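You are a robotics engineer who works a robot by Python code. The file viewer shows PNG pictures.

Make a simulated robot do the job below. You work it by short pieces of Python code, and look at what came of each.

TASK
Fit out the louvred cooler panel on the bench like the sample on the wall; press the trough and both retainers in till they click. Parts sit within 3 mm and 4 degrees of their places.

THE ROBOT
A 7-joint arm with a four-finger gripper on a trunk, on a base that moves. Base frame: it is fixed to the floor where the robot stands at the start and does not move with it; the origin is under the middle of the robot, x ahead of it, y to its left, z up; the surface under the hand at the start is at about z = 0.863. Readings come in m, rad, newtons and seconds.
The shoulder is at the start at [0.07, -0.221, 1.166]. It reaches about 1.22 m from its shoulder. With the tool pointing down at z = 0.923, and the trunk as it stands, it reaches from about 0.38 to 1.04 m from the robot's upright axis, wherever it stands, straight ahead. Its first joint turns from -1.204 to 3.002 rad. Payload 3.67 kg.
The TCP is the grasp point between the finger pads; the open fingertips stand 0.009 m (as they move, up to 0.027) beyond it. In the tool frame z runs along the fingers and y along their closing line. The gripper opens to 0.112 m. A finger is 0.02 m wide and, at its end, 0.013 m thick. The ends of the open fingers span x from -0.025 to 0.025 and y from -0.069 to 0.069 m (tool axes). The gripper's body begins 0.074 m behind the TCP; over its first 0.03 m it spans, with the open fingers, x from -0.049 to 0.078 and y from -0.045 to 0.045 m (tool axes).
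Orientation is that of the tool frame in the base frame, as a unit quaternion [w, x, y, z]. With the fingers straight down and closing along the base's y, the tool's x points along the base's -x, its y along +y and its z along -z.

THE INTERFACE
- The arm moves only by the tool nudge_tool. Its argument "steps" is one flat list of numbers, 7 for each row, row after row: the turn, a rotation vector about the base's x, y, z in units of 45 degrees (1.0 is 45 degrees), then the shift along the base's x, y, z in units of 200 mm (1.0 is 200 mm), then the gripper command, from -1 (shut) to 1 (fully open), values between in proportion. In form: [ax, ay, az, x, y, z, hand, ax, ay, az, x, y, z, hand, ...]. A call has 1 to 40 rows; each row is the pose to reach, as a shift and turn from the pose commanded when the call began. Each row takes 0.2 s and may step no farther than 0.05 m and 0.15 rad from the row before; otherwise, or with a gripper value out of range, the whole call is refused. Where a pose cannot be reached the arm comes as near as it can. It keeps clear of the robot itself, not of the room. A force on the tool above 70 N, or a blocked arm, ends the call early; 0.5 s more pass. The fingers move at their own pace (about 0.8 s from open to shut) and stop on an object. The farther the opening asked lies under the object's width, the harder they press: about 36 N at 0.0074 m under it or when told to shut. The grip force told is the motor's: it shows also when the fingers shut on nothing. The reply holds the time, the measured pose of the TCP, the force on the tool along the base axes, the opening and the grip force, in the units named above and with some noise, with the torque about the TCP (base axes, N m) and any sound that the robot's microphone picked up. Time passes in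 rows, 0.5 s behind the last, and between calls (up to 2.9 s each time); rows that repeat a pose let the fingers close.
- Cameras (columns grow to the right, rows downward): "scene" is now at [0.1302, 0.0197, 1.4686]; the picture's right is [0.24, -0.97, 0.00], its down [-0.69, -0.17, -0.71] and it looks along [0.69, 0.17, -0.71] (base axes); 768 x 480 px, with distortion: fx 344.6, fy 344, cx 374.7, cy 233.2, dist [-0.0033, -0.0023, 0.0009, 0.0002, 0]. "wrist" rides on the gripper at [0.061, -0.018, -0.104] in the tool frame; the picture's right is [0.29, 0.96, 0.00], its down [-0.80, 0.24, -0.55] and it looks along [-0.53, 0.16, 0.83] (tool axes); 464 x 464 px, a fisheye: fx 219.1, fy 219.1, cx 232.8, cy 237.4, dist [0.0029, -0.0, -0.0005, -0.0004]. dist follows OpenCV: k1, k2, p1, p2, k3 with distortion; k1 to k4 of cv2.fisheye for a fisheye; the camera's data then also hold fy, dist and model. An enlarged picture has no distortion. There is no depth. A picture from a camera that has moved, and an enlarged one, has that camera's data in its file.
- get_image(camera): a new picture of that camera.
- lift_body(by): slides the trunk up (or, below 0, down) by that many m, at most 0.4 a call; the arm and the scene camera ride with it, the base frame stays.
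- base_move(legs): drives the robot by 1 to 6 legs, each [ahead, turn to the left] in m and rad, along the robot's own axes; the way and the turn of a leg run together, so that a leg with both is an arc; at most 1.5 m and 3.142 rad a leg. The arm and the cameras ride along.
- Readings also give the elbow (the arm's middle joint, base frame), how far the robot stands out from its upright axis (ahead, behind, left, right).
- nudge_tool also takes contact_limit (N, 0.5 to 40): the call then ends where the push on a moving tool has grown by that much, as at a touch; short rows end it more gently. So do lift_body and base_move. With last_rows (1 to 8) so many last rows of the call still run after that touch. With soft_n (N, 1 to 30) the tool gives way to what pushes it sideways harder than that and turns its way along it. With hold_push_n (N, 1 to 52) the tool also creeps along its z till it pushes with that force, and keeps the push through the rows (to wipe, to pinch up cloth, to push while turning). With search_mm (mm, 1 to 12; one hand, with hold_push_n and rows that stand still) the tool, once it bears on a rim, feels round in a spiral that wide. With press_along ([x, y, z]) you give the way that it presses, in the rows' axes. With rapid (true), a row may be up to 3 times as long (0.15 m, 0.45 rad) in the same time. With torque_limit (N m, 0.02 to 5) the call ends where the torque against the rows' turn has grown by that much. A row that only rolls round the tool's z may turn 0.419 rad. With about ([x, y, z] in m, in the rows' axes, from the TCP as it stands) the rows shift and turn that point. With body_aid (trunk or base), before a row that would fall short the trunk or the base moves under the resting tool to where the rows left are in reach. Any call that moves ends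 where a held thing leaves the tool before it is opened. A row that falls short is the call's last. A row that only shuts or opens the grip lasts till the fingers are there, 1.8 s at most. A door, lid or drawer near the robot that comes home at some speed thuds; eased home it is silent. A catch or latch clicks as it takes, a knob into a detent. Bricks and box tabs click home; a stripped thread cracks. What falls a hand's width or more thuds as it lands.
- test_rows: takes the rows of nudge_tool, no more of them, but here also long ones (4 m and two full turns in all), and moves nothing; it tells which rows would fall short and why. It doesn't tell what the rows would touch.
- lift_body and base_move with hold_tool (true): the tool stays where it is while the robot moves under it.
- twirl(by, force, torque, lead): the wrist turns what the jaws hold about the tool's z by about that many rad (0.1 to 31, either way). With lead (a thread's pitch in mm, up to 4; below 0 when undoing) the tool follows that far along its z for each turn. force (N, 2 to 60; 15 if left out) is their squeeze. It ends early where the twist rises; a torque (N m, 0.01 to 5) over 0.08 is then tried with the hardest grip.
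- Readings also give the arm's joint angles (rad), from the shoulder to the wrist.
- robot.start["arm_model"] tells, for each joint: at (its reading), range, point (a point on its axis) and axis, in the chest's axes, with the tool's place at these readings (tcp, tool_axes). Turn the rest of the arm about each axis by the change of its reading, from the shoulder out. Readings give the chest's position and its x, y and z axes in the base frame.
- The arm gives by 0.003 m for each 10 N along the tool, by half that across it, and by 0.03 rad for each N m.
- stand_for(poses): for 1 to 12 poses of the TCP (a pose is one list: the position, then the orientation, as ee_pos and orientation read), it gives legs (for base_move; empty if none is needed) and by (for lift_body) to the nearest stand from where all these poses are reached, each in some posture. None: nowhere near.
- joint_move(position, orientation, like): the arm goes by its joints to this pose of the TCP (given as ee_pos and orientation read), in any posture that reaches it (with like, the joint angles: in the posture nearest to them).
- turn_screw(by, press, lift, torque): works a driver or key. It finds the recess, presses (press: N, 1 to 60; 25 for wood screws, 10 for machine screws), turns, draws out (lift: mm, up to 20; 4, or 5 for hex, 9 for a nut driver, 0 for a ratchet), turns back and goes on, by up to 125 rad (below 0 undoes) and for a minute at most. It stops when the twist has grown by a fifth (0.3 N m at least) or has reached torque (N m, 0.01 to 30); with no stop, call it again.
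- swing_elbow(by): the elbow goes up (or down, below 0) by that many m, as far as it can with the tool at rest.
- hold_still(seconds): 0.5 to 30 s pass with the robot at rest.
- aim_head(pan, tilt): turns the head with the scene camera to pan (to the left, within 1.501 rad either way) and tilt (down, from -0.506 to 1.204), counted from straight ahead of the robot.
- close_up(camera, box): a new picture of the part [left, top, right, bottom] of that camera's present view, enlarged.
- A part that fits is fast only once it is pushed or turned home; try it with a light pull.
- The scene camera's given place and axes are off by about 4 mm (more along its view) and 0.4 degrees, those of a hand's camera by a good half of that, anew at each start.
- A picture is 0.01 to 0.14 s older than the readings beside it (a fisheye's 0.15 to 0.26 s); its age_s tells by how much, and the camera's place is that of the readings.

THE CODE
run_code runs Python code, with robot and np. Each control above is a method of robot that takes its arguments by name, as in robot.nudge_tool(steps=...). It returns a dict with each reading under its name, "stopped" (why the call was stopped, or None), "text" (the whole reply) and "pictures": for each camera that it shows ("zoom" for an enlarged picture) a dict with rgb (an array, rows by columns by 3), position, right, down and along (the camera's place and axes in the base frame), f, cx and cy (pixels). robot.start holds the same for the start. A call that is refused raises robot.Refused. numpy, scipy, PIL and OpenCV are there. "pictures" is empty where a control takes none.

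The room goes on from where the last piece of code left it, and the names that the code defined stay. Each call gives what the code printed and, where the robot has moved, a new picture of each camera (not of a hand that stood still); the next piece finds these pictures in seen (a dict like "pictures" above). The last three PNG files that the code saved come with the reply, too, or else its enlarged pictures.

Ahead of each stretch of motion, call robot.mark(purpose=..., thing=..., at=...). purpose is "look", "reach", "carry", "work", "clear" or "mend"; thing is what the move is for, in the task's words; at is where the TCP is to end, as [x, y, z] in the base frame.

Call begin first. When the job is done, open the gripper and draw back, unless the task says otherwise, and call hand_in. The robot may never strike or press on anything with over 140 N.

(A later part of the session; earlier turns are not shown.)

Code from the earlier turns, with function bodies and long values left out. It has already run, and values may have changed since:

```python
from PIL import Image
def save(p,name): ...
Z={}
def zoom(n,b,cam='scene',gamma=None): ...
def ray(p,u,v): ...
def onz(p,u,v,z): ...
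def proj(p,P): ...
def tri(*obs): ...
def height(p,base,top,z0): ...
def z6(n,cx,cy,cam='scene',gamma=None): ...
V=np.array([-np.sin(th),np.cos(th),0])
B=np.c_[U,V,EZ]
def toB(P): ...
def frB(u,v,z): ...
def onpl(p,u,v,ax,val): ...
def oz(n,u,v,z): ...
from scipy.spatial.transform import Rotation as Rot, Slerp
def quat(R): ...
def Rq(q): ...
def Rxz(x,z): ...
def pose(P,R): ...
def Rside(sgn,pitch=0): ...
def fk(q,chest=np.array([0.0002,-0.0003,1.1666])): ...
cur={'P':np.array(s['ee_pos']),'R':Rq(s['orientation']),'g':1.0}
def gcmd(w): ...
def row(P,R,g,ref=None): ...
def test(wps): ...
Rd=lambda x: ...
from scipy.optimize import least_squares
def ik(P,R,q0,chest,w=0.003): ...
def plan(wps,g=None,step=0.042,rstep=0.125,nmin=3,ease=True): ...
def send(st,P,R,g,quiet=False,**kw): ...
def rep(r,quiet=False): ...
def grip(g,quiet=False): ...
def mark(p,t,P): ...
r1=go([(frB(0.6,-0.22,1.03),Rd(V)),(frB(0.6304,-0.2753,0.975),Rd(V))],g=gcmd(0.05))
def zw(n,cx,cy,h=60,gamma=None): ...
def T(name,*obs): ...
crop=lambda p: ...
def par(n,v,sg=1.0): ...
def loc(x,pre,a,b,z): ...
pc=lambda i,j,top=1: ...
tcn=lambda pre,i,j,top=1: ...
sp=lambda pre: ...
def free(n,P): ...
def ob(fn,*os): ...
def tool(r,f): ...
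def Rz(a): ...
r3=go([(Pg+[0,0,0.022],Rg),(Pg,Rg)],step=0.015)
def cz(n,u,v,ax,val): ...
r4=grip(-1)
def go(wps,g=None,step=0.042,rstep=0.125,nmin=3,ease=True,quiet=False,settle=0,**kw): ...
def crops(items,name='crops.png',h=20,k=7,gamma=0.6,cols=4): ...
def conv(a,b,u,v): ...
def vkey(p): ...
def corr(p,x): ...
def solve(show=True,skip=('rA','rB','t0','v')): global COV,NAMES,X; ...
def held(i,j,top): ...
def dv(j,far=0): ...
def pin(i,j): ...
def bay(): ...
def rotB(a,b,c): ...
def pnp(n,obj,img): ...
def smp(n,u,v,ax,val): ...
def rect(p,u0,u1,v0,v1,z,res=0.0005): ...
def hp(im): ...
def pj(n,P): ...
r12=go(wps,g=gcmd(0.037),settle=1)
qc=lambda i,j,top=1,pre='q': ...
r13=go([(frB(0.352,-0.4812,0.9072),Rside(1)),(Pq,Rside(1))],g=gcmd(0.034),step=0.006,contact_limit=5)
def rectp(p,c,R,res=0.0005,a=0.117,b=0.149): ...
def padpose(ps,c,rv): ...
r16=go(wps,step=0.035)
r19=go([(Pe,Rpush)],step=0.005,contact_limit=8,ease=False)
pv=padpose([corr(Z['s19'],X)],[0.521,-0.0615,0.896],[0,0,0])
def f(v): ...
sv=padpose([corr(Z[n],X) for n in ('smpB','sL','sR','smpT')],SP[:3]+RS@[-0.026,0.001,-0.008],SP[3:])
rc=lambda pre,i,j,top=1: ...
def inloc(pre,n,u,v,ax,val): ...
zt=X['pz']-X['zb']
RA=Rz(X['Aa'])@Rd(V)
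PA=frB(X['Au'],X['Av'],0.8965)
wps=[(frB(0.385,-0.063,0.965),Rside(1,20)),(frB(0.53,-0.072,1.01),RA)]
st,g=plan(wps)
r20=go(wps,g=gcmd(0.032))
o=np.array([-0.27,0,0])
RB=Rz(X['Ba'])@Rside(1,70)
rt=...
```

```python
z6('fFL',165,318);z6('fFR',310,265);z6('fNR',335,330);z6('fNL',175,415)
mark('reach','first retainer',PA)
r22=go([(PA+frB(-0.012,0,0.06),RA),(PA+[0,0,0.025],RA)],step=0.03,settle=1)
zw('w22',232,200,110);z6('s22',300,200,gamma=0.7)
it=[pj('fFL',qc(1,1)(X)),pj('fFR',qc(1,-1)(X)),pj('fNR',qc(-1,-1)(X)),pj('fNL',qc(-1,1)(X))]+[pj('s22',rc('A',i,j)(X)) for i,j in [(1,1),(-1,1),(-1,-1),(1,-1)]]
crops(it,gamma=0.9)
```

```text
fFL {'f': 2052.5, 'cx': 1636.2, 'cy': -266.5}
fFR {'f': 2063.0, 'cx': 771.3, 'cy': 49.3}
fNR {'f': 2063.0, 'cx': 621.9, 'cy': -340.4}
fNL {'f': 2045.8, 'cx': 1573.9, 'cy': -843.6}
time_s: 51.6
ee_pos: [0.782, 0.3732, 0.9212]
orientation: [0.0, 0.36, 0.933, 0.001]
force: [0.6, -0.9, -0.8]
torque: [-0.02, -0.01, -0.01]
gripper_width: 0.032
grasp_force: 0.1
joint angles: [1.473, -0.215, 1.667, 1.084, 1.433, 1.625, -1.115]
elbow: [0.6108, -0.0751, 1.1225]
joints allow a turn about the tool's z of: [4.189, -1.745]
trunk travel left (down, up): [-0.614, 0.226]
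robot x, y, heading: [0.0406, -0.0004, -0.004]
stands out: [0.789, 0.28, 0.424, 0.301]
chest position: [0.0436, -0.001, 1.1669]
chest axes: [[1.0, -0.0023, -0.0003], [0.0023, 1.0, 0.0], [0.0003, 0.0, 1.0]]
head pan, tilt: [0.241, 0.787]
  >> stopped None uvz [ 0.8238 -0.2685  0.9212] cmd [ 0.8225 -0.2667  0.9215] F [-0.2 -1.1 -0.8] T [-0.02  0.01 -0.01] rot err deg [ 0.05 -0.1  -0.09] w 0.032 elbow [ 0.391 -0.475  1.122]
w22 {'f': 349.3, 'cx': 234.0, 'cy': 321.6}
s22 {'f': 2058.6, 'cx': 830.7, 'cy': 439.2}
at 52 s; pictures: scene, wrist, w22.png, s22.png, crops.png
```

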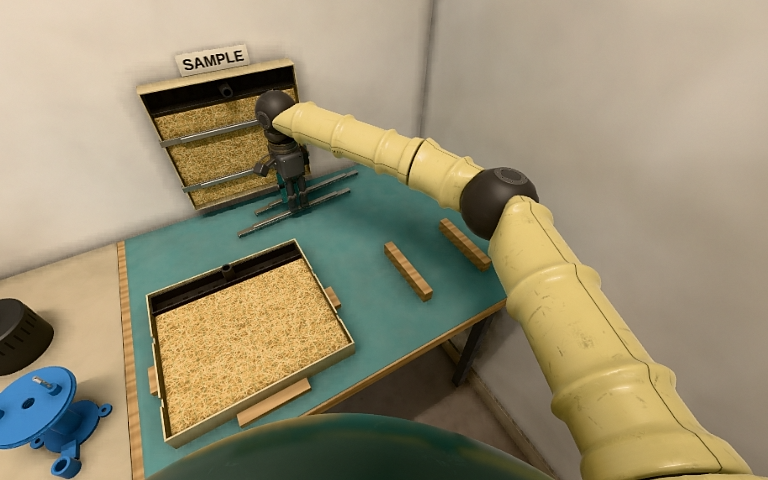

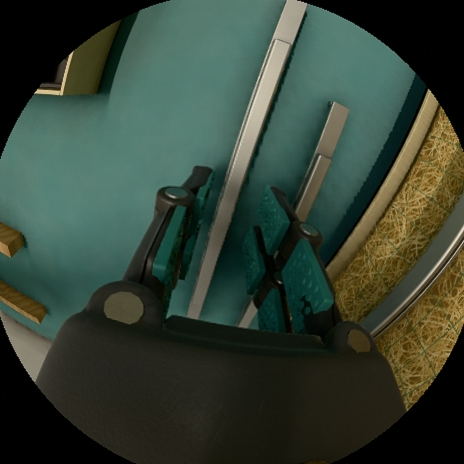

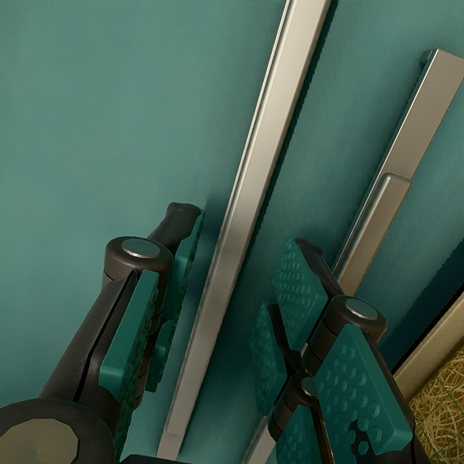

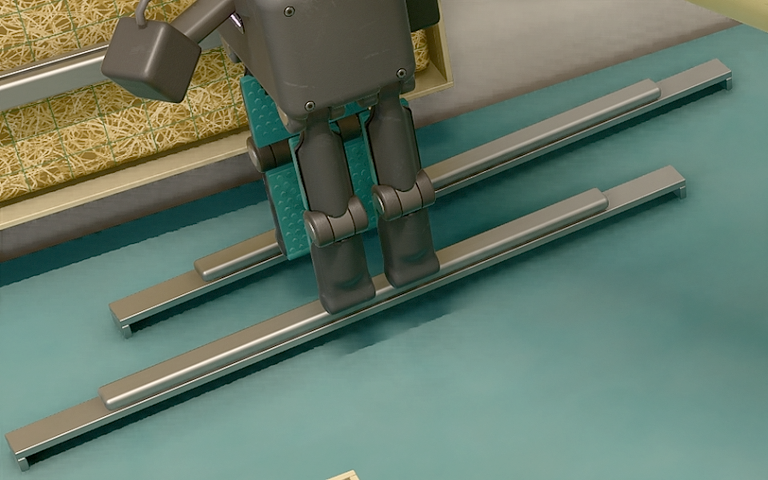

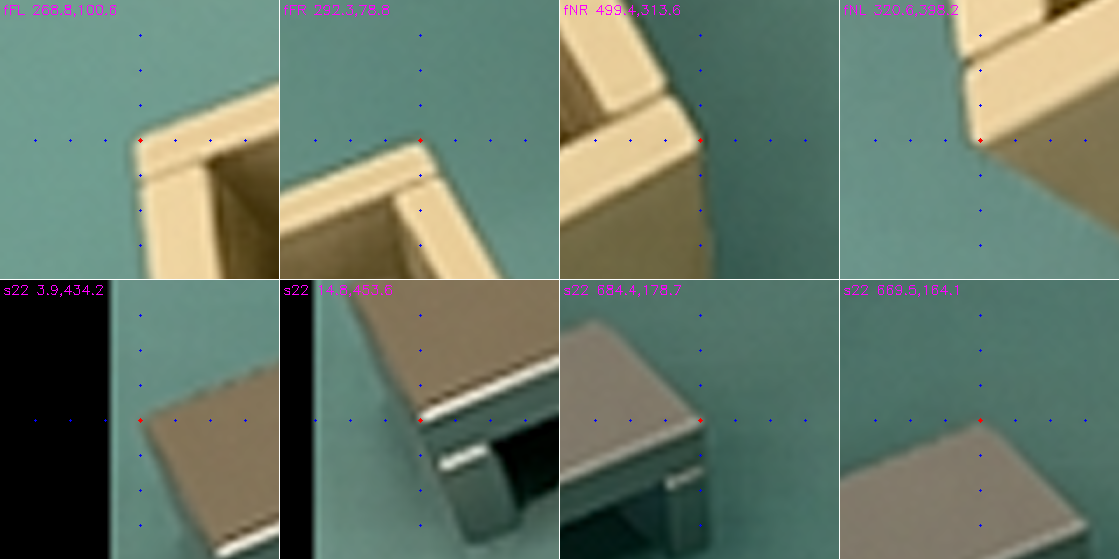

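```python
zw('w22s',395,230,60);zw('w22b',335,130,45)
sv2=padpose([corr(Z[n],X) for n in ('smpB','sL','sR','w22s')],sv[:3],sv[3:])
print('A edges by wrist',[inloc('A','w22',*q,2,0.017)[:2] for q in [(292,10),(327,10),(160,450),(180,450)]])
crops([pj('w22b',rc('B',1,1)(X)),pj('w22b',rc('B',-1,1)(X))])
cur['P']=cur['P']+frB(0.0008,-0.0012,0)
r23=go([(PA,RA)],step=0.005,g=gcmd(0.026),contact_limit=4,ease=False)
zw('w23',232,220,75);z6('s23',300,205,gamma=0.7)
```

```text
w22s {'f': 388.2, 'cx': -195.5, 'cy': 255.6}
w22b {'f': 628.1, 'cx': -169.3, 'cy': 652.2}
pad top centre [ 0.9166 -0.1911  1.026 ] rot deg [ -0.06 -90.12  -0.02] n [122, 81, 104] rms 0.09
A edges by wrist [array([-0.0042,  0.087 ]), array([0.0063, 0.0901]), array([-0.0066, -0.1398]), array([ 0.006 , -0.1361])]
time_s: 53.2
ee_pos: [0.7799, 0.3736, 0.898]
orientation: [-0.001, 0.36, 0.933, 0.0]
force: [-0.2, 0.3, 0.5]
torque: [0.04, 0.0, 0.03]
gripper_width: 0.0262
grasp_force: 0.1
joint angles: [1.45, -0.213, 1.646, 1.084, 1.421, 1.6, -1.115]
elbow: [0.6097, -0.0777, 1.1093]
joints allow a turn about the tool's z of: [4.189, -1.745]
trunk travel left (down, up): [-0.614, 0.226]
robot x, y, heading: [0.0406, -0.0004, -0.004]
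stands out: [0.788, 0.28, 0.424, 0.301]
chest position: [0.0436, -0.001, 1.1669]
chest axes: [[1.0, -0.0023, -0.0003], [0.0023, 1.0, 0.0001], [0.0003, -0.0001, 1.0]]
head pan, tilt: [0.241, 0.787]
  >> stopped None uvz [ 0.8226 -0.2668  0.898 ] cmd [ 0.8225 -0.2667  0.8965] F [0.1 0.4 0.5] T [ 0.03 -0.03  0.03] rot err deg [ 0.1   0.05 -0.09] w 0.0262 elbow [ 0.388 -0.477  1.109]
w23 {'f': 610.0, 'cx': 234.5, 'cy': 289.1}
s23 {'f': 2060.8, 'cx': 831.2, 'cy': 409.4}
at 53 s; pictures: scene, wrist, crops.png, w23.png, s23.png
```

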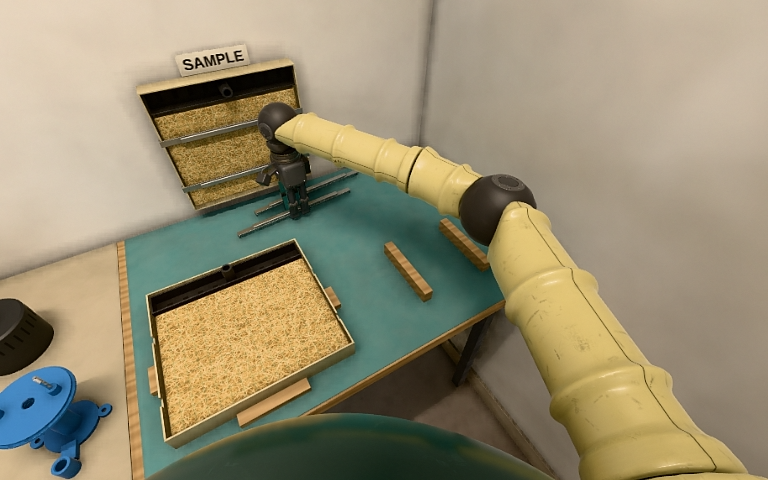

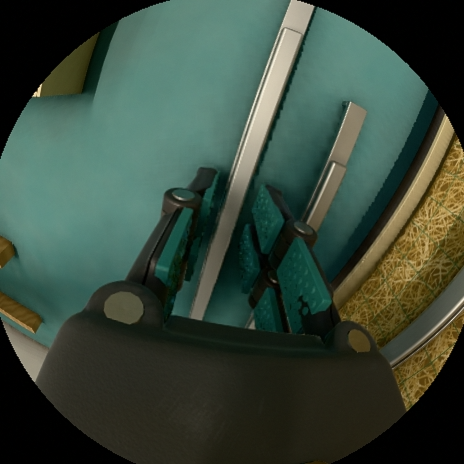

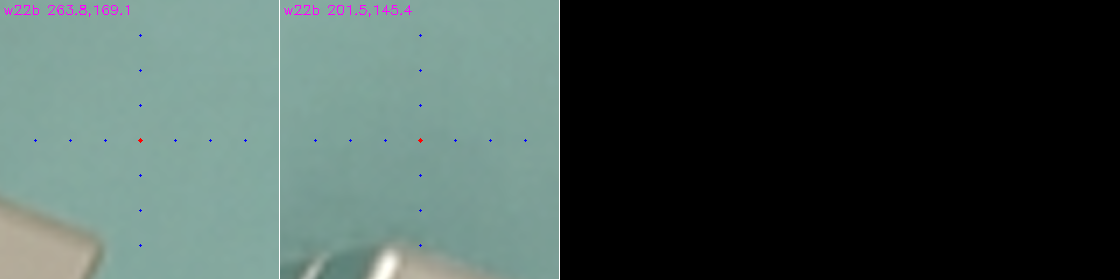

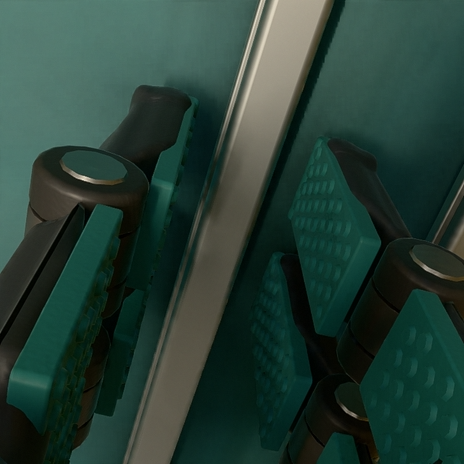

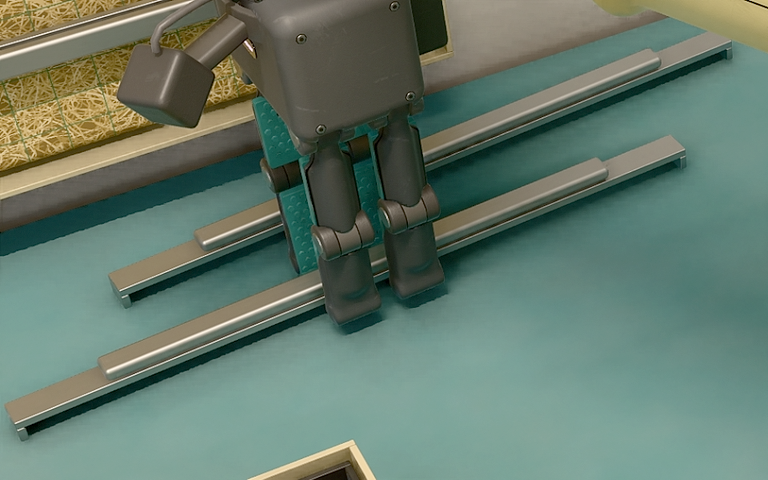

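```python
print('A rib edges by wrist',[inloc('A','w23',*q,2,0.016)[:2] for q in [(272,10),(328,10),(137,450),(176,450)]])
zw('w23b',345,130,45)
it=[pj('s23',tool(r23,lambda x:[0.025,0.0131,0.0255])(X)),pj('s22',tool(r22,lambda x:[0.025,0.016,0.025])(X)),pj('hand3',tool(r3,lambda x:[0.025,0.0253,0.024])(X)),pj('hand1',tool(r1,lambda x:[0.025,0.0253,0.024])(X)),pj('w23b',rc('B',1,1)(X)),pj('w23b',rc('B',-1,1)(X)),pj('w23',tool(r23,lambda x:[0.025,0.0131,0.0255])(X)),pj('w23',tool(r23,lambda x:[0.025,-0.0131,0.0255])(X))]
crops(it,gamma=0.6)
scr=[('hand1',r1,326,70,432.5,34),('hand3',r3,341.5,70,443.5,35),('hand4',r4,338,73,441.5,36),('s22',r22,309.5,106.5,401.5,74),('s23',r23,321,130,409.5,97),('s12',r12,662.5,288.5,735.5,252.5),('s13',r13,562.5,249,635.5,215.5),('s16',r16,483,372.5,537.5,346.5),('s19',r19,483,373,538,347)]
scr=scr[:7]
for k in (0,1):
    f=lambda v:np.concatenate([proj(corr(Z[o[0]],X),tool(o[1],lambda x:v)(X))[0]-o[2+2*k:4+2*k] for o in scr])
    rr=least_squares(f,[0.02,-0.04,-0.09]);print(rr.x,rr.fun.reshape(-1,2).round(1).tolist())
```

```text
A rib edges by wrist [array([-0.0042,  0.0465]), array([0.0056, 0.0494]), array([-0.0045, -0.0745]), array([ 0.0062, -0.0714])]
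w23b {'f': 590.8, 'cx': -192.7, 'cy': 639.4}
[-0.0006  0.0021 -0.0562] [[11.1, -16.4], [2.9, -24.1], [2.8, -27.5], [17.8, -7.3], [13.3, -12.2], [-55.2, 2.9], [-44.3, 6.4]]
[-0.0418  0.0029 -0.0555] [[10.5, -16.0], [2.3, -25.4], [1.0, -27.0], [17.2, -7.6], [14.5, -12.3], [-53.6, 0.7], [-44.2, 4.8]]
at 53 s; pictures: w23b.png, crops.png
```

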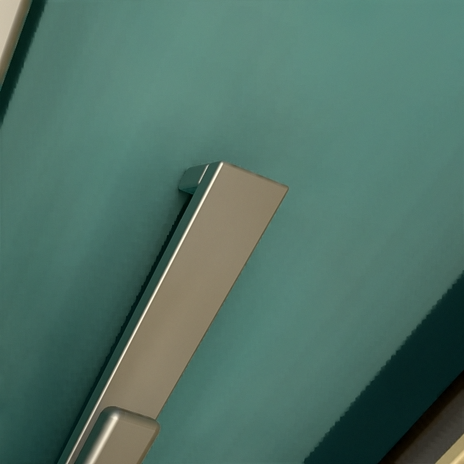

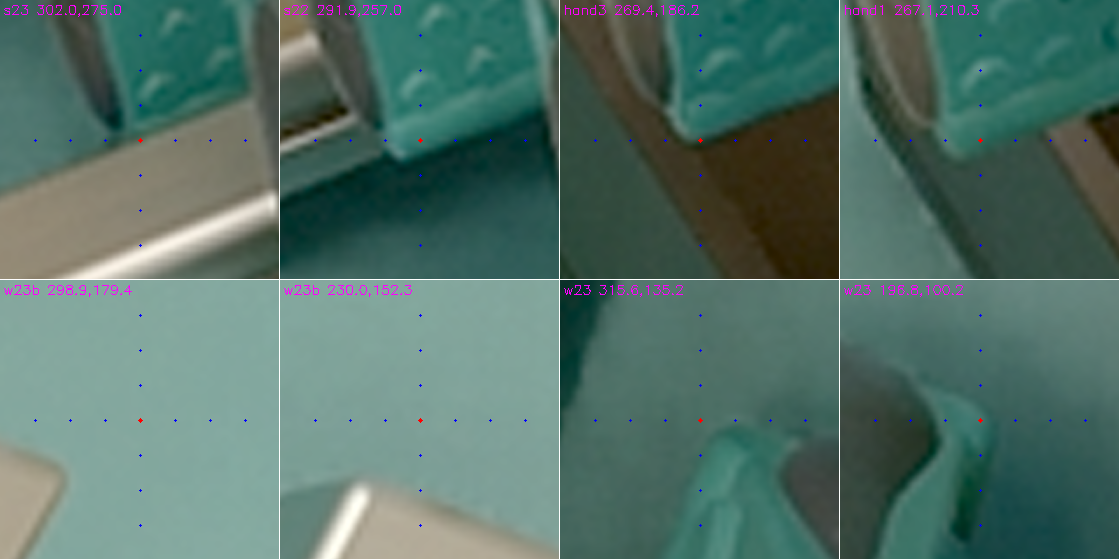

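```python
Pn=cur['P']+frB(0.0004,0,-0.002)
st=row(Pn,RA,cur['g'])*2+row(Pn,RA,-1)
r24=send(st,Pn,RA,-1)
zw('w24',232,220,75,0.7);z6('s24',300,205,gamma=0.7)
```

```text
time_s: 54.3
ee_pos: [0.7799, 0.3752, 0.895]
orientation: [-0.001, 0.36, 0.933, 0.0]
force: [-0.2, 1.4, 0.6]
mean force: [0.03, 0.1, 0.19]
torque: [-0.02, -0.03, 0.0]
gripper_width: 0.014
grasp_force: 35.5
joint angles: [1.449, -0.215, 1.642, 1.082, 1.419, 1.599, -1.117]
elbow: [0.6097, -0.0739, 1.1083]
joints allow a turn about the tool's z of: [4.189, -1.745]
trunk travel left (down, up): [-0.614, 0.226]
robot x, y, heading: [0.0406, -0.0004, -0.004]
stands out: [0.787, 0.28, 0.425, 0.301]
chest position: [0.0436, -0.0009, 1.1669]
chest axes: [[1.0, -0.0023, -0.0002], [0.0023, 1.0, 0.0], [0.0002, 0.0, 1.0]]
head pan, tilt: [0.241, 0.787]
  >> stopped None uvz [ 0.8237 -0.2656  0.895 ] cmd [ 0.8229 -0.2667  0.8945] F [0.8 1.2 0.6] T [-0.04 -0.01  0.  ] rot err deg [ 0.1   0.05 -0.09] w 0.014 elbow [ 0.391 -0.474  1.108]
w24 {'f': 610.0, 'cx': 234.5, 'cy': 289.1}
s24 {'f': 2060.8, 'cx': 831.2, 'cy': 409.4}
at 54 s; pictures: scene, wrist, w24.png, s24.png
```

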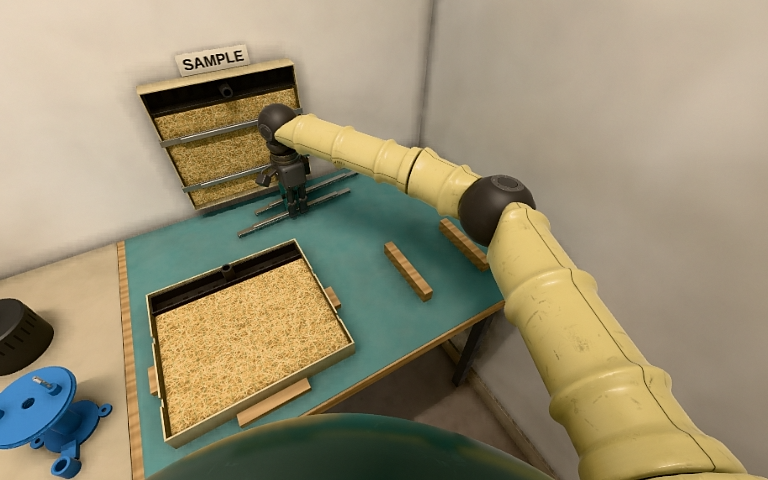

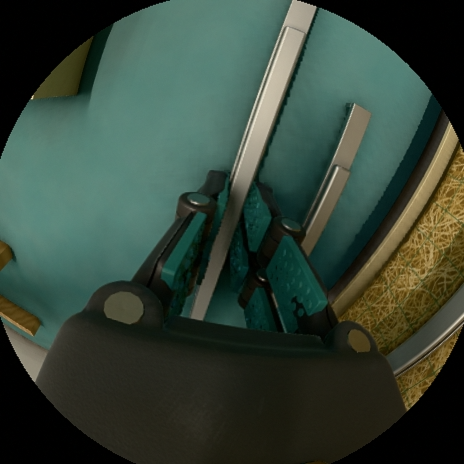

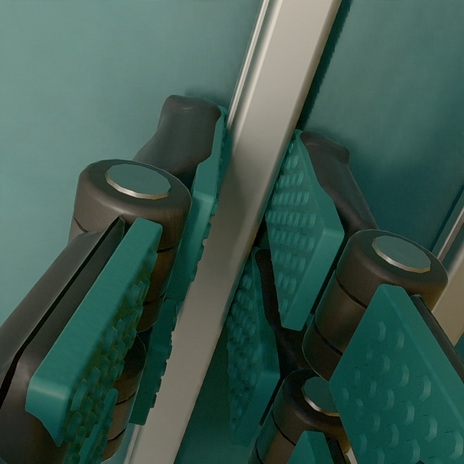

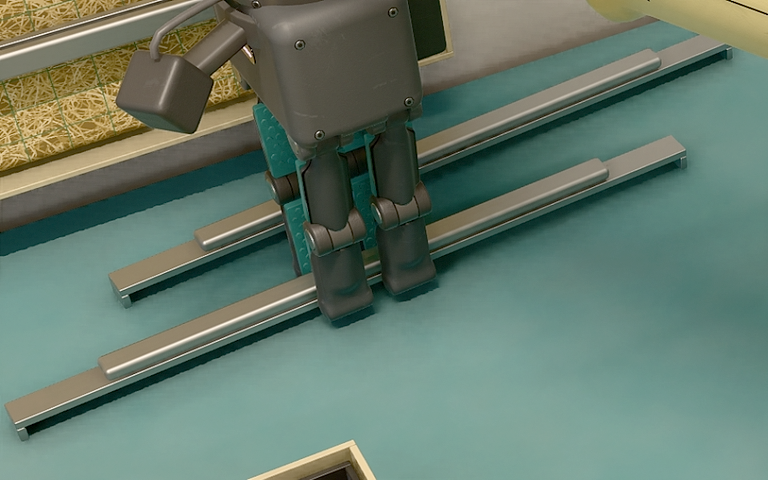

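```python
NF=loc(X,'q',0.0369,0,0);NN=loc(X,'q',-0.0847,0,0);Rn=Rz(X['qa'])@Rd(V)
mark('carry','first retainer',NF+[0,0,0.9225])
r25=go([(cur['P']+frB(-0.003,0,0.035),RA),(frB(0.78,-0.235,0.975),RA),(NF+frB(0.015,-0.012,0.972),Rn),(NF+[0,0,0.939],Rn)],step=0.035,settle=1)
z6('s25L',170,325,gamma=0.8);z6('s25R',300,275,gamma=0.8);zw('w25a',205,290,40,0.8);zw('w25b',290,45,40,0.8)
save(Z['s25L'],'a.png');save(Z['s25R'],'b.png');Image.fromarray(np.hstack([Z['w25a']['rgb'],Z['w25b']['rgb']])).save('c.png')
```

```text
time_s: 57.5
ee_pos: [0.4666, 0.3601, 0.9392]
orientation: [-0.001, 0.397, 0.918, 0.002]
force: [-0.5, 1.1, -1.4]
torque: [0.01, 0.01, 0.04]
gripper_width: 0.014
grasp_force: 36.1
joint angles: [1.508, -0.173, 1.618, 1.799, 1.524, 1.635, -0.36]
elbow: [0.6183, -0.0974, 1.1296]
joints allow a turn about the tool's z of: [3.316, -2.618]
trunk travel left (down, up): [-0.614, 0.226]
robot x, y, heading: [0.0406, -0.0004, -0.004]
stands out: [0.656, 0.28, 0.411, 0.3]
chest position: [0.0436, -0.0012, 1.1587]
chest axes: [[1.0, -0.0023, -0.0003], [0.0023, 1.0, 0.0], [0.0003, 0.0, 1.0]]
head pan, tilt: [0.241, 0.787]
  >> stopped None uvz [ 0.5863 -0.0607  0.9392] cmd [ 0.5849 -0.0619  0.939 ] F [ 0.4  1.1 -1.4] T [0.01 0.   0.04] rot err deg [ 0.2  -0.17 -0.26] w 0.014 elbow [ 0.381 -0.497  1.13 ]
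s25L {'f': 2053.8, 'cx': 1607.2, 'cy': -308.7}
s25R {'f': 2063.0, 'cx': 831.3, 'cy': -10.7}
w25a {'f': 1138.1, 'cx': 392.1, 'cy': -65.9}
w25b {'f': 226.3, 'cx': -21.5, 'cy': 485.2}
at 58 s; pictures: scene, wrist, a.png, b.png, c.png
```

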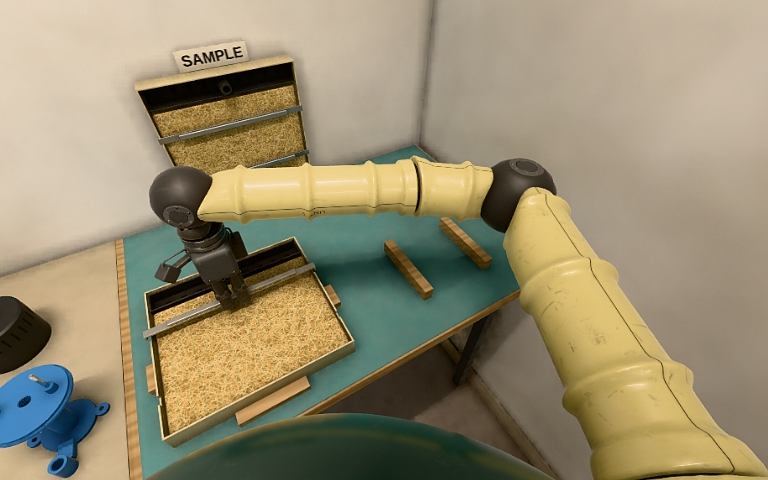

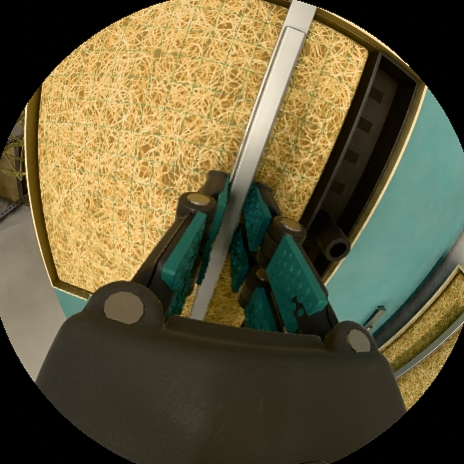

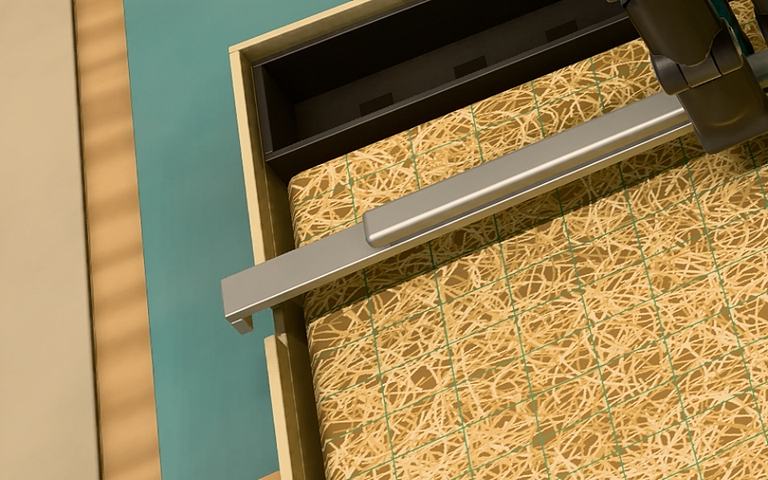

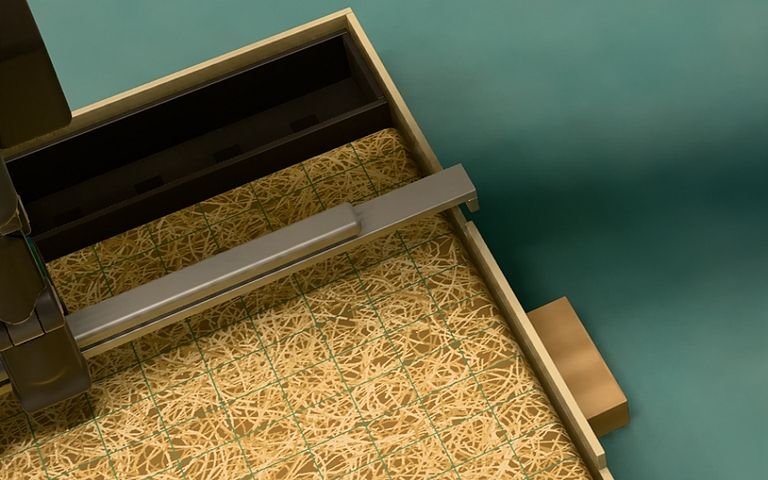

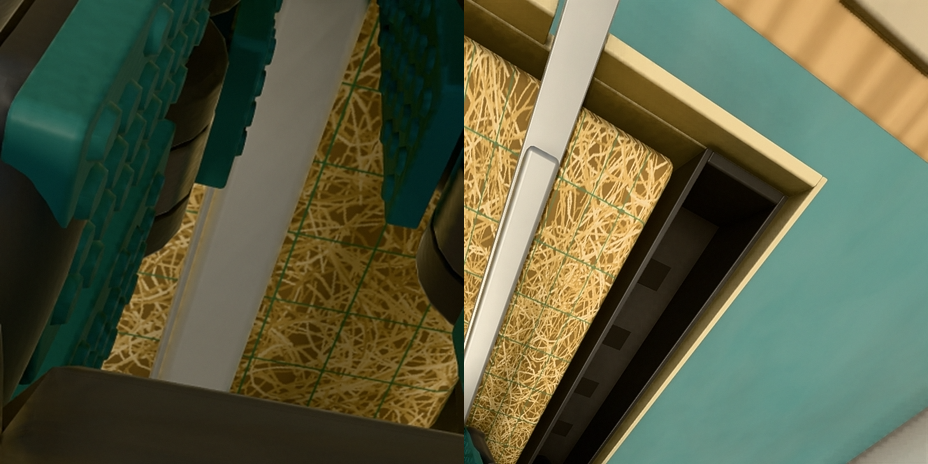

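```python
PV=padpose([corr(Z[n],X) for n in ('fFL','fFR','fNR','fNL')],pv[:3],pv[3:])
def wristfix(names):
    w=padpose([corr(Z[n],X) for n in names],PV[:3],PV[3:])
    Rr=B@Rot.from_rotvec(PV[3:]).as_matrix()@Rot.from_rotvec(w[3:]).as_matrix().T@B.T
    def fix(n):
        p=corr(Z[n],X);p['position']=Rr@(p['position']-B@w[:3])+B@PV[:3]
        for k in ('right','down','along'): p[k]=Rr@p[k]
        return p
    return fix
zw('w25c',170,130,70);zw('w25d',300,120,65)
fix=wristfix(['w25c','w25d','w25a','w25b'])
crops([('s25L',221,280),('s25L',225,317),('s25L',241,335),('s25L',264,339),('s25R',461,163),('s25R',477,190),('s25R',480,210),('s25R',471,221),('w25b',101,3),('w25b',153,3),('w25b',62,143),('w25b',102,150),('w25a',152,375),('w25a',232,388),('s25L',229,47),('s25R',350,8)],gamma=0.8)
```

```text
pad top centre [ 0.5223 -0.0618  0.8962] rot deg [ 0.09  0.11 -0.25] n [43, 28, 47, 14] rms 0.11
w25c {'f': 421.9, 'cx': 423.8, 'cy': 536.6}
w25d {'f': 424.8, 'cx': 24.0, 'cy': 567.5}
pad top centre [ 0.5226 -0.062   0.896 ] rot deg [-0.15 -0.01 -0.5 ] n [45, 9, 3, 8] rms 0.16
at 58 s; pictures: w25c.png, w25d.png, crops.png
```

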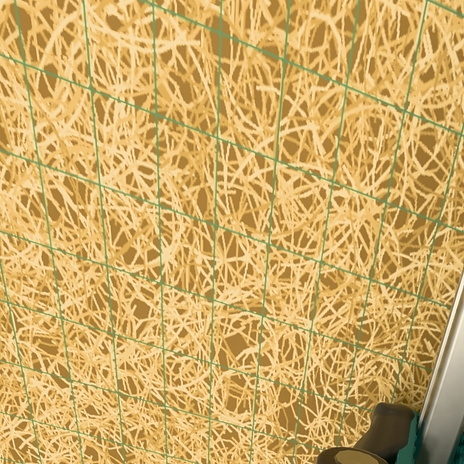

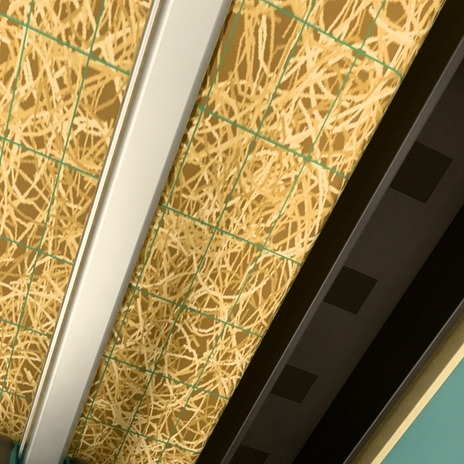

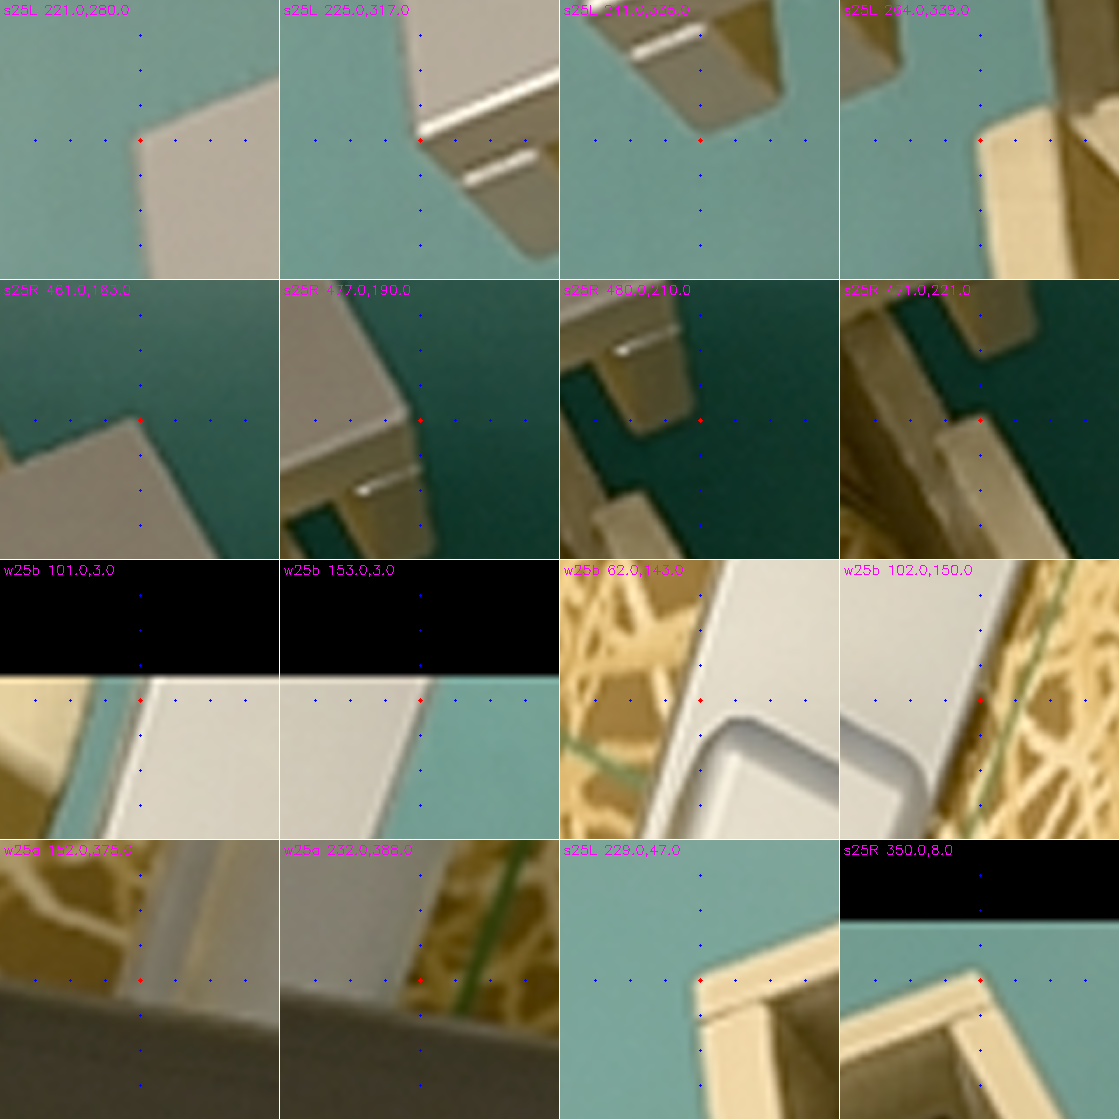

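```python
def retfit(pts,lines,v0,sig=(0.01,0.01,0.003,0.02,0.05,0.02)):
    def P(v,i,j,top): return B@(v[:3]+Rot.from_rotvec(v[3:]).apply([i*0.0069,j*X['rL']/2,(top-1)*0.0103]))
    def f(v):
        r=[]
        for p,a,b,i,j,top in pts: r+=list((proj(p,P(v,i,j,top))[0]-[a,b])/0.6)
        for p,a,b,i,top in lines:
            q=proj(p,[P(v,i,-1,top),P(v,i,1,top)]);d=q[1]-q[0];d/=np.linalg.norm(d);e=np.array([a,b])-q[0];r.append((d[0]*e[1]-d[1]*e[0])/1.2)
        return np.r_[r,(v-v0)/np.array(sig)]
    r=least_squares(f,np.array(v0,float),x_scale=0.001);sd=np.sqrt(np.diag(np.linalg.inv(r.jac.T@r.jac)))
    print('bar top centre',r.x[:3],'rot',r.x[3:],'sd',sd,'res',r.fun.round(1));return r.x
L_,R_=corr(Z['s25L'],X),corr(Z['s25R'],X)
rv=retfit([(L_,220,279.3,1,1,1),(L_,224.2,316.5,-1,1,1),(L_,241,334.7,-1,1,0),(R_,460.2,162.2,1,-1,1),(R_,475.4,189,-1,-1,1),(R_,479.4,209.2,-1,-1,0)],
 [(fix('w25b'),100.8,3,-1,1),(fix('w25b'),153.7,3,1,1),(fix('w25b'),60,143,-1,1),(fix('w25b'),100.7,150,1,1),(fix('w25a'),149,375,-1,0.75)],[0.586,-0.061,0.9175,0,0,0])
print('notch centre',toB(NF),X['qa'],'near edges',cz('s25L',263.3,337.6,2,X['pz']),cz('s25R',471.6,220,2,X['pz']),'corners',cz('s25L',228,47,2,X['pz']),cz('s25R',349.6,6.3,2,X['pz']))
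```

```text
bar top centre [ 0.5848 -0.0618  0.9191] rot [ 0.0036  0.0119 -0.0034] sd [0.0001 0.0001 0.0002 0.0017 0.016  0.0012] res [ 0.2  0.3 -0.6  1.  -0.5 -0.   0.4  0.6  1.   0.4  0.6 -1.2 -0.7 -0.8
  0.3 -0.4 -0.6 -0.1 -0.1  0.5  0.2  0.2 -0.2]
notch centre [ 0.5849 -0.0619  0.    ] -0.0013368042620399677 near edges [0.5779 0.0941 0.9045] [ 0.5769 -0.2179  0.9045] corners [0.6964 0.0939 0.9045] [ 0.6959 -0.2182  0.9045]
at 58 s; pictures: none, as the robot has not moved
```

```python
R26=rotB(-0.0025,0,0.002)@cur['R'];P26=cur['P']+frB(0.0002,0,-0.022)
r26=go([(cur['P']+frB(0.0002,0,-0.004),R26),(P26,R26)],step=0.003,contact_limit=6,ease=False)
z6('s26L',170,325,gamma=0.8);z6('s26R',300,275,gamma=0.8)
```

```text
time_s: 59.6
ee_pos: [0.4658, 0.3596, 0.9225]
orientation: [-0.001, 0.395, 0.919, 0.003]
force: [0.5, 0.5, -0.7]
torque: [0.04, 0.02, -0.02]
gripper_width: 0.014
grasp_force: 36.0
joint angles: [1.496, -0.171, 1.593, 1.803, 1.506, 1.618, -0.361]
elbow: [0.6177, -0.1018, 1.1226]
joints allow a turn about the tool's z of: [3.316, -2.618]
trunk travel left (down, up): [-0.607, 0.233]
robot x, y, heading: [0.0406, -0.0004, -0.004]
stands out: [0.656, 0.28, 0.41, 0.3]
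chest position: [0.0434, -0.0011, 1.1587]
chest axes: [[1.0, -0.0024, -0.0002], [0.0024, 1.0, 0.0], [0.0002, 0.0, 1.0]]
head pan, tilt: [0.241, 0.787]
stopped in row 8: the force on the tool changed by as much as was asked; the commanded pose now lies on the row's line, as far along as the tool got
  >> stopped stopped in row 8: the force on the tool changed by as much as was asked; the commanded pose now lies on the row's line, as far along as the tool got uvz [ 0.5853 -0.0605  0.9225] cmd [ 0.5853 -0.0605  0.9225] F [ 0.7  0.  -0.7] T [ 0.04 -0.01 -0.02] rot err deg [ 0.38 -0.27 -0.12] w 0.014 elbow [ 0.377 -0.499  1.123]
s26L {'f': 2053.8, 'cx': 1607.2, 'cy': -308.7}
s26R {'f': 2063.0, 'cx': 831.3, 'cy': -10.7}
at 60 s; pictures: scene, wrist, s26L.png, s26R.png
```

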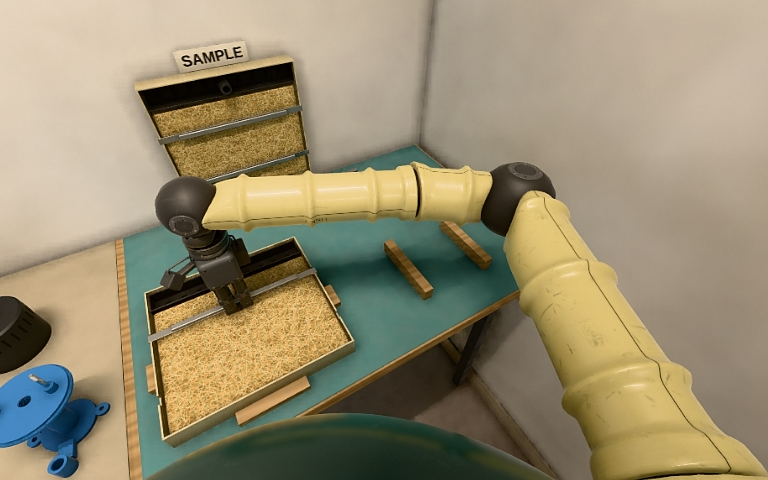

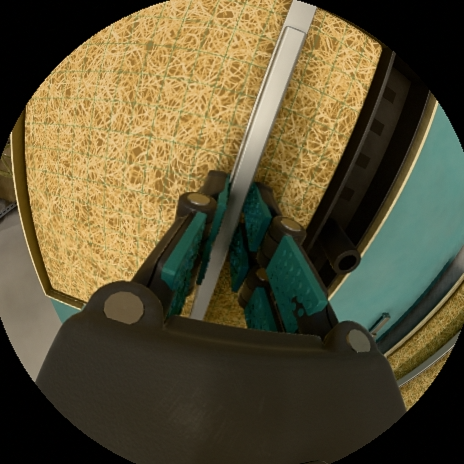

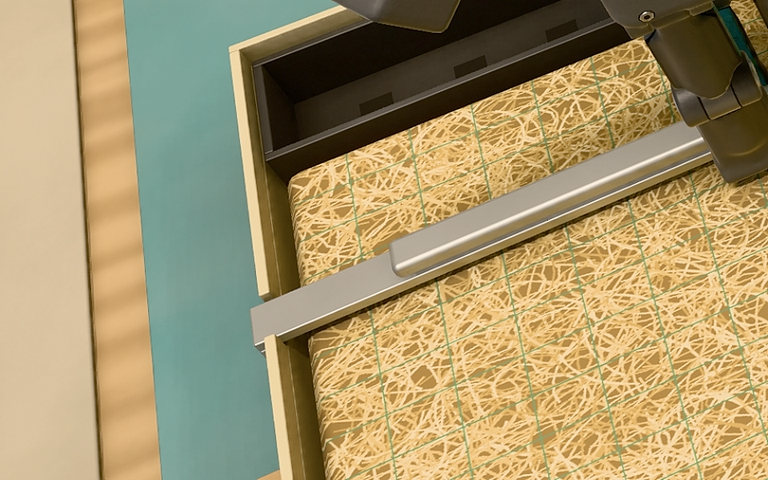

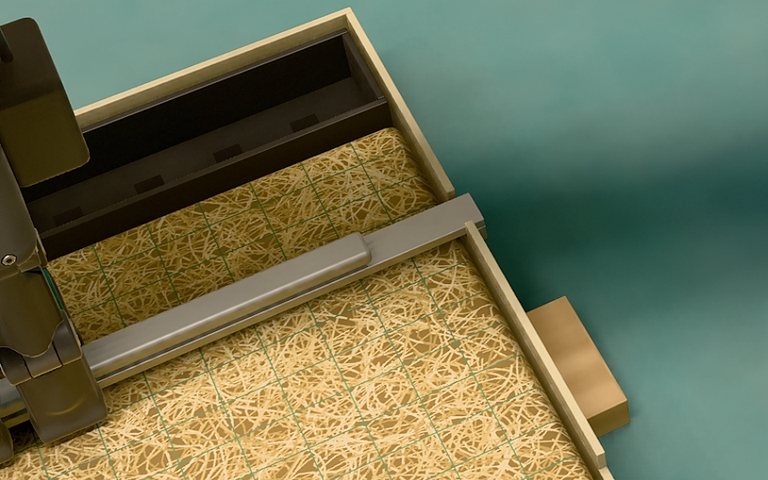

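```python
mark('work','first retainer',cur['P']-[0,0,0.002])
P0=cur['P'].copy()
r27=go([(P0+[0,0,-0.010],cur['R'])],step=0.002,contact_limit=20,ease=False)
z6('s27L',170,325,gamma=0.8);z6('s27R',300,275,gamma=0.8)
crops([('s26L',251,309),('s26L',255,345),('s26R',469,193),('s26R',484,220),('s27L',251,309),('s27L',255,345),('s27R',469,193),('s27R',484,220)],gamma=0.8)
```

```text
time_s: 61.3
ee_pos: [0.466, 0.3597, 0.922]
orientation: [0.0, 0.395, 0.919, 0.001]
force: [0.2, 1.1, 1.8]
torque: [0.0, 0.0, 0.01]
gripper_width: 0.014
grasp_force: 35.4
joint angles: [1.499, -0.173, 1.59, 1.799, 1.508, 1.618, -0.361]
elbow: [0.6185, -0.0972, 1.1243]
joints allow a turn about the tool's z of: [3.316, -2.618]
trunk travel left (down, up): [-0.608, 0.232]
robot x, y, heading: [0.0406, -0.0004, -0.004]
stands out: [0.655, 0.28, 0.411, 0.3]
chest position: [0.0433, -0.0013, 1.1585]
chest axes: [[1.0, -0.0023, 0.0], [0.0023, 1.0, 0.0002], [0.0, -0.0002, 1.0]]
head pan, tilt: [0.241, 0.787]
stopped in row 6: the force on the tool changed by as much as was asked; the commanded pose now lies on the row's line, as far along as the tool got
  >> stopped stopped in row 6: the force on the tool changed by as much as was asked; the commanded pose now lies on the row's line, as far along as the tool got uvz [ 0.5856 -0.0605  0.922 ] cmd [ 0.5856 -0.0605  0.922 ] F [0.9 0.7 1.8] T [0.   0.   0.01] rot err deg [ 0.19 -0.11 -0.12] w 0.014 elbow [ 0.381 -0.497  1.124]
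s27L {'f': 2053.8, 'cx': 1607.2, 'cy': -308.7}
s27R {'f': 2063.0, 'cx': 831.3, 'cy': -10.7}
at 61 s; pictures: scene, wrist, s27L.png, s27R.png, crops.png
```

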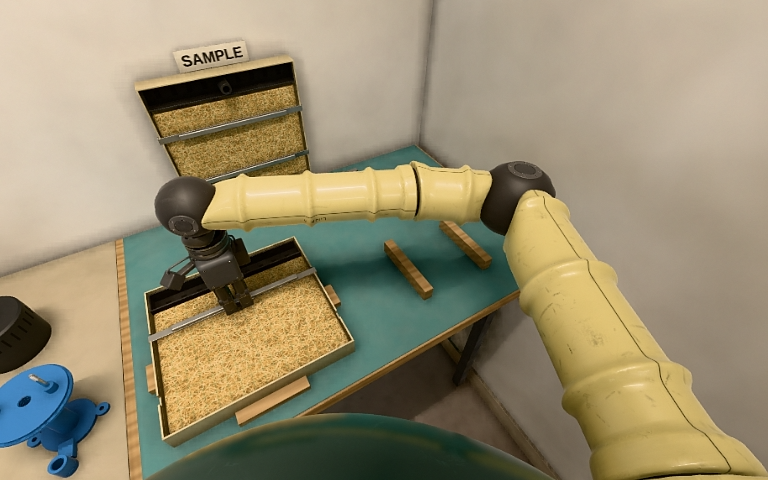

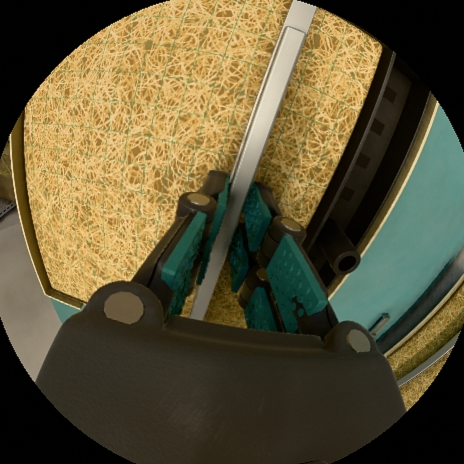

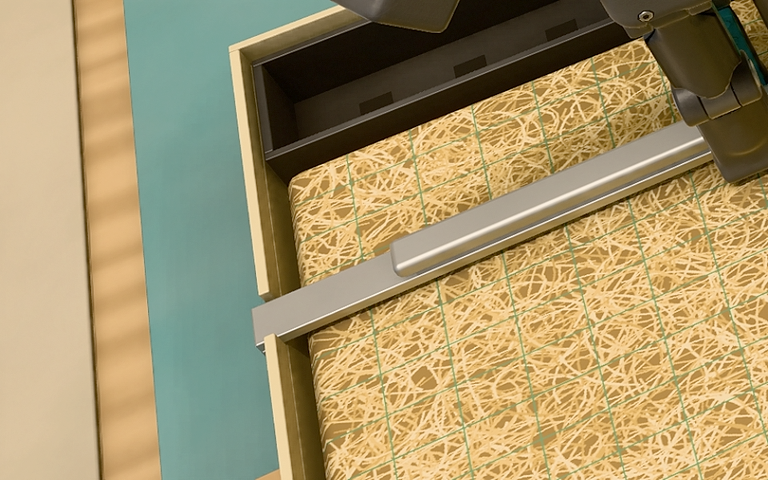

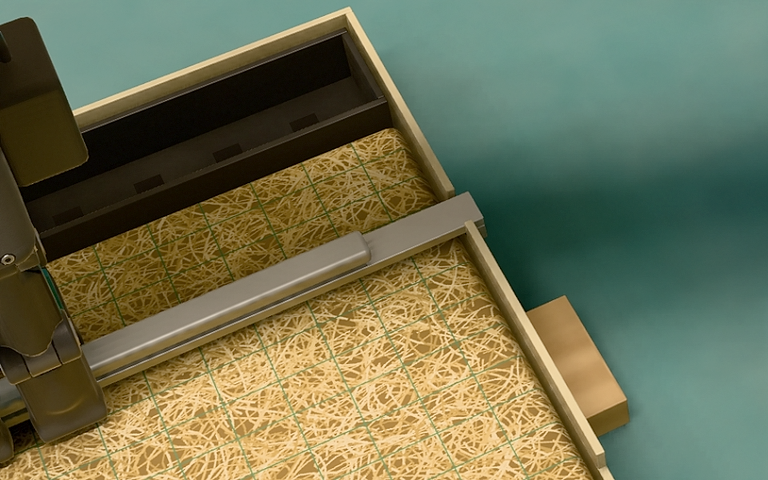

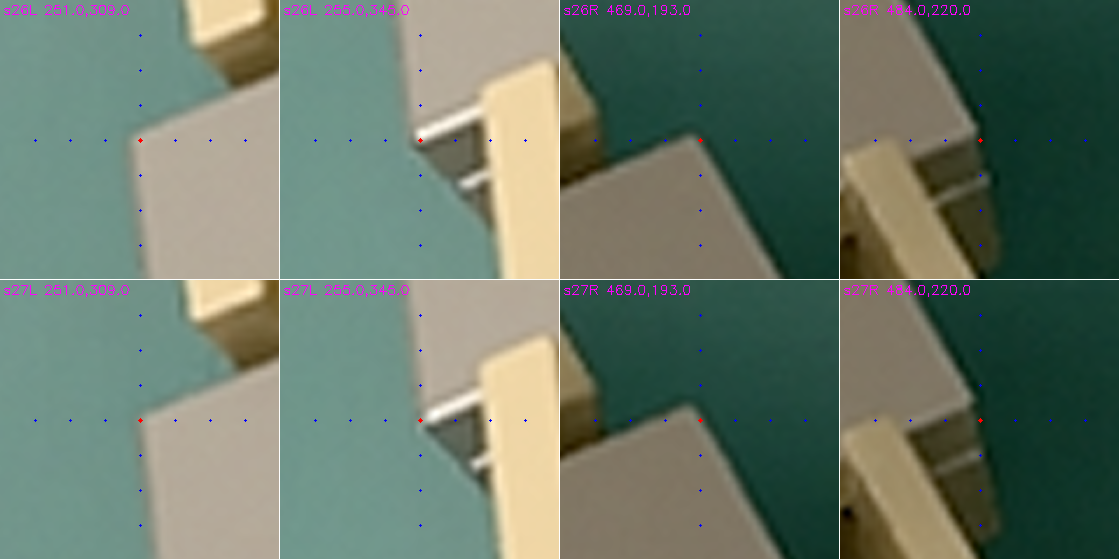

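```python
L_,R_=corr(Z['s27L'],X),corr(Z['s27R'],X)
rv=retfit([(L_,251.1,308,1,1,1),(L_,255.3,345.2,-1,1,1),(R_,467.8,190.5,1,-1,1),(R_,483.3,217.5,-1,-1,1)],[],[0.585,-0.062,0.902,0,0,0])
mark('mend','first retainer',cur['P']+[0,0,0.005])
R28=rotB(-0.002,0.002,0)@cur['R']
Pn=cur['P']+[0,0,0.005];g1=gcmd(0.019)
st=row(cur['P']+[0,0,0.0008],cur['R'],g1)*2+row(Pn,R28,g1)*3+row(Pn,R28,-1)
r28=send(st,Pn,R28,-1)
z6('s28L',170,325,gamma=0.8);z6('s28R',300,275,gamma=0.8);zw('w28',232,220,75,0.7)
crops([('s27L',251,309),('s27L',255,345),('s27R',469,193),('s27R',484,220),('s28L',251,309),('s28L',255,345),('s28R',469,193),('s28R',484,220)],gamma=0.8)
```

```text
bar top centre [ 0.5847 -0.0624  0.9021] rot [-0.0014  0.0028 -0.0025] sd [0.0005 0.0005 0.0006 0.0109 0.0194 0.0088] res [-0.1 -0.2  0.1  0.2  0.   0.2 -0.  -0.2 -0.  -0.   0.  -0.1  0.1 -0.1]
time_s: 63.1
ee_pos: [0.4672, 0.3589, 0.9268]
orientation: [0.0, 0.395, 0.919, 0.001]
force: [-2.8, 0.7, -0.1]
mean force: [-0.56, -0.35, 0.04]
torque: [0.0, -0.01, -0.01]
gripper_width: 0.0121
grasp_force: 35.6
joint angles: [1.504, -0.173, 1.595, 1.799, 1.513, 1.62, -0.361]
elbow: [0.6171, -0.0977, 1.1266]
joints allow a turn about the tool's z of: [3.316, -2.618]
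trunk travel left (down, up): [-0.608, 0.232]
robot x, y, heading: [0.0406, -0.0004, -0.004]
stands out: [0.656, 0.28, 0.411, 0.3]
chest position: [0.0434, -0.001, 1.1587]
chest axes: [[1.0, -0.0023, -0.0002], [0.0023, 1.0, -0.0001], [0.0002, 0.0001, 1.0]]
head pan, tilt: [0.241, 0.787]
heard: snap
  >> stopped None uvz [ 0.5859 -0.0619  0.9268] cmd [ 0.5856 -0.0605  0.927 ] F [-1.5  2.4 -0.1] T [-0.01 -0.01 -0.01] rot err deg [ 0.3  -0.22 -0.12] w 0.0121 elbow [ 0.38  -0.496  1.127]
s28L {'f': 2053.8, 'cx': 1607.2, 'cy': -308.7}
s28R {'f': 2063.0, 'cx': 831.3, 'cy': -10.7}
w28 {'f': 610.0, 'cx': 234.5, 'cy': 289.1}
at 63 s; pictures: scene, wrist, s28R.png, w28.png, crops.png
```

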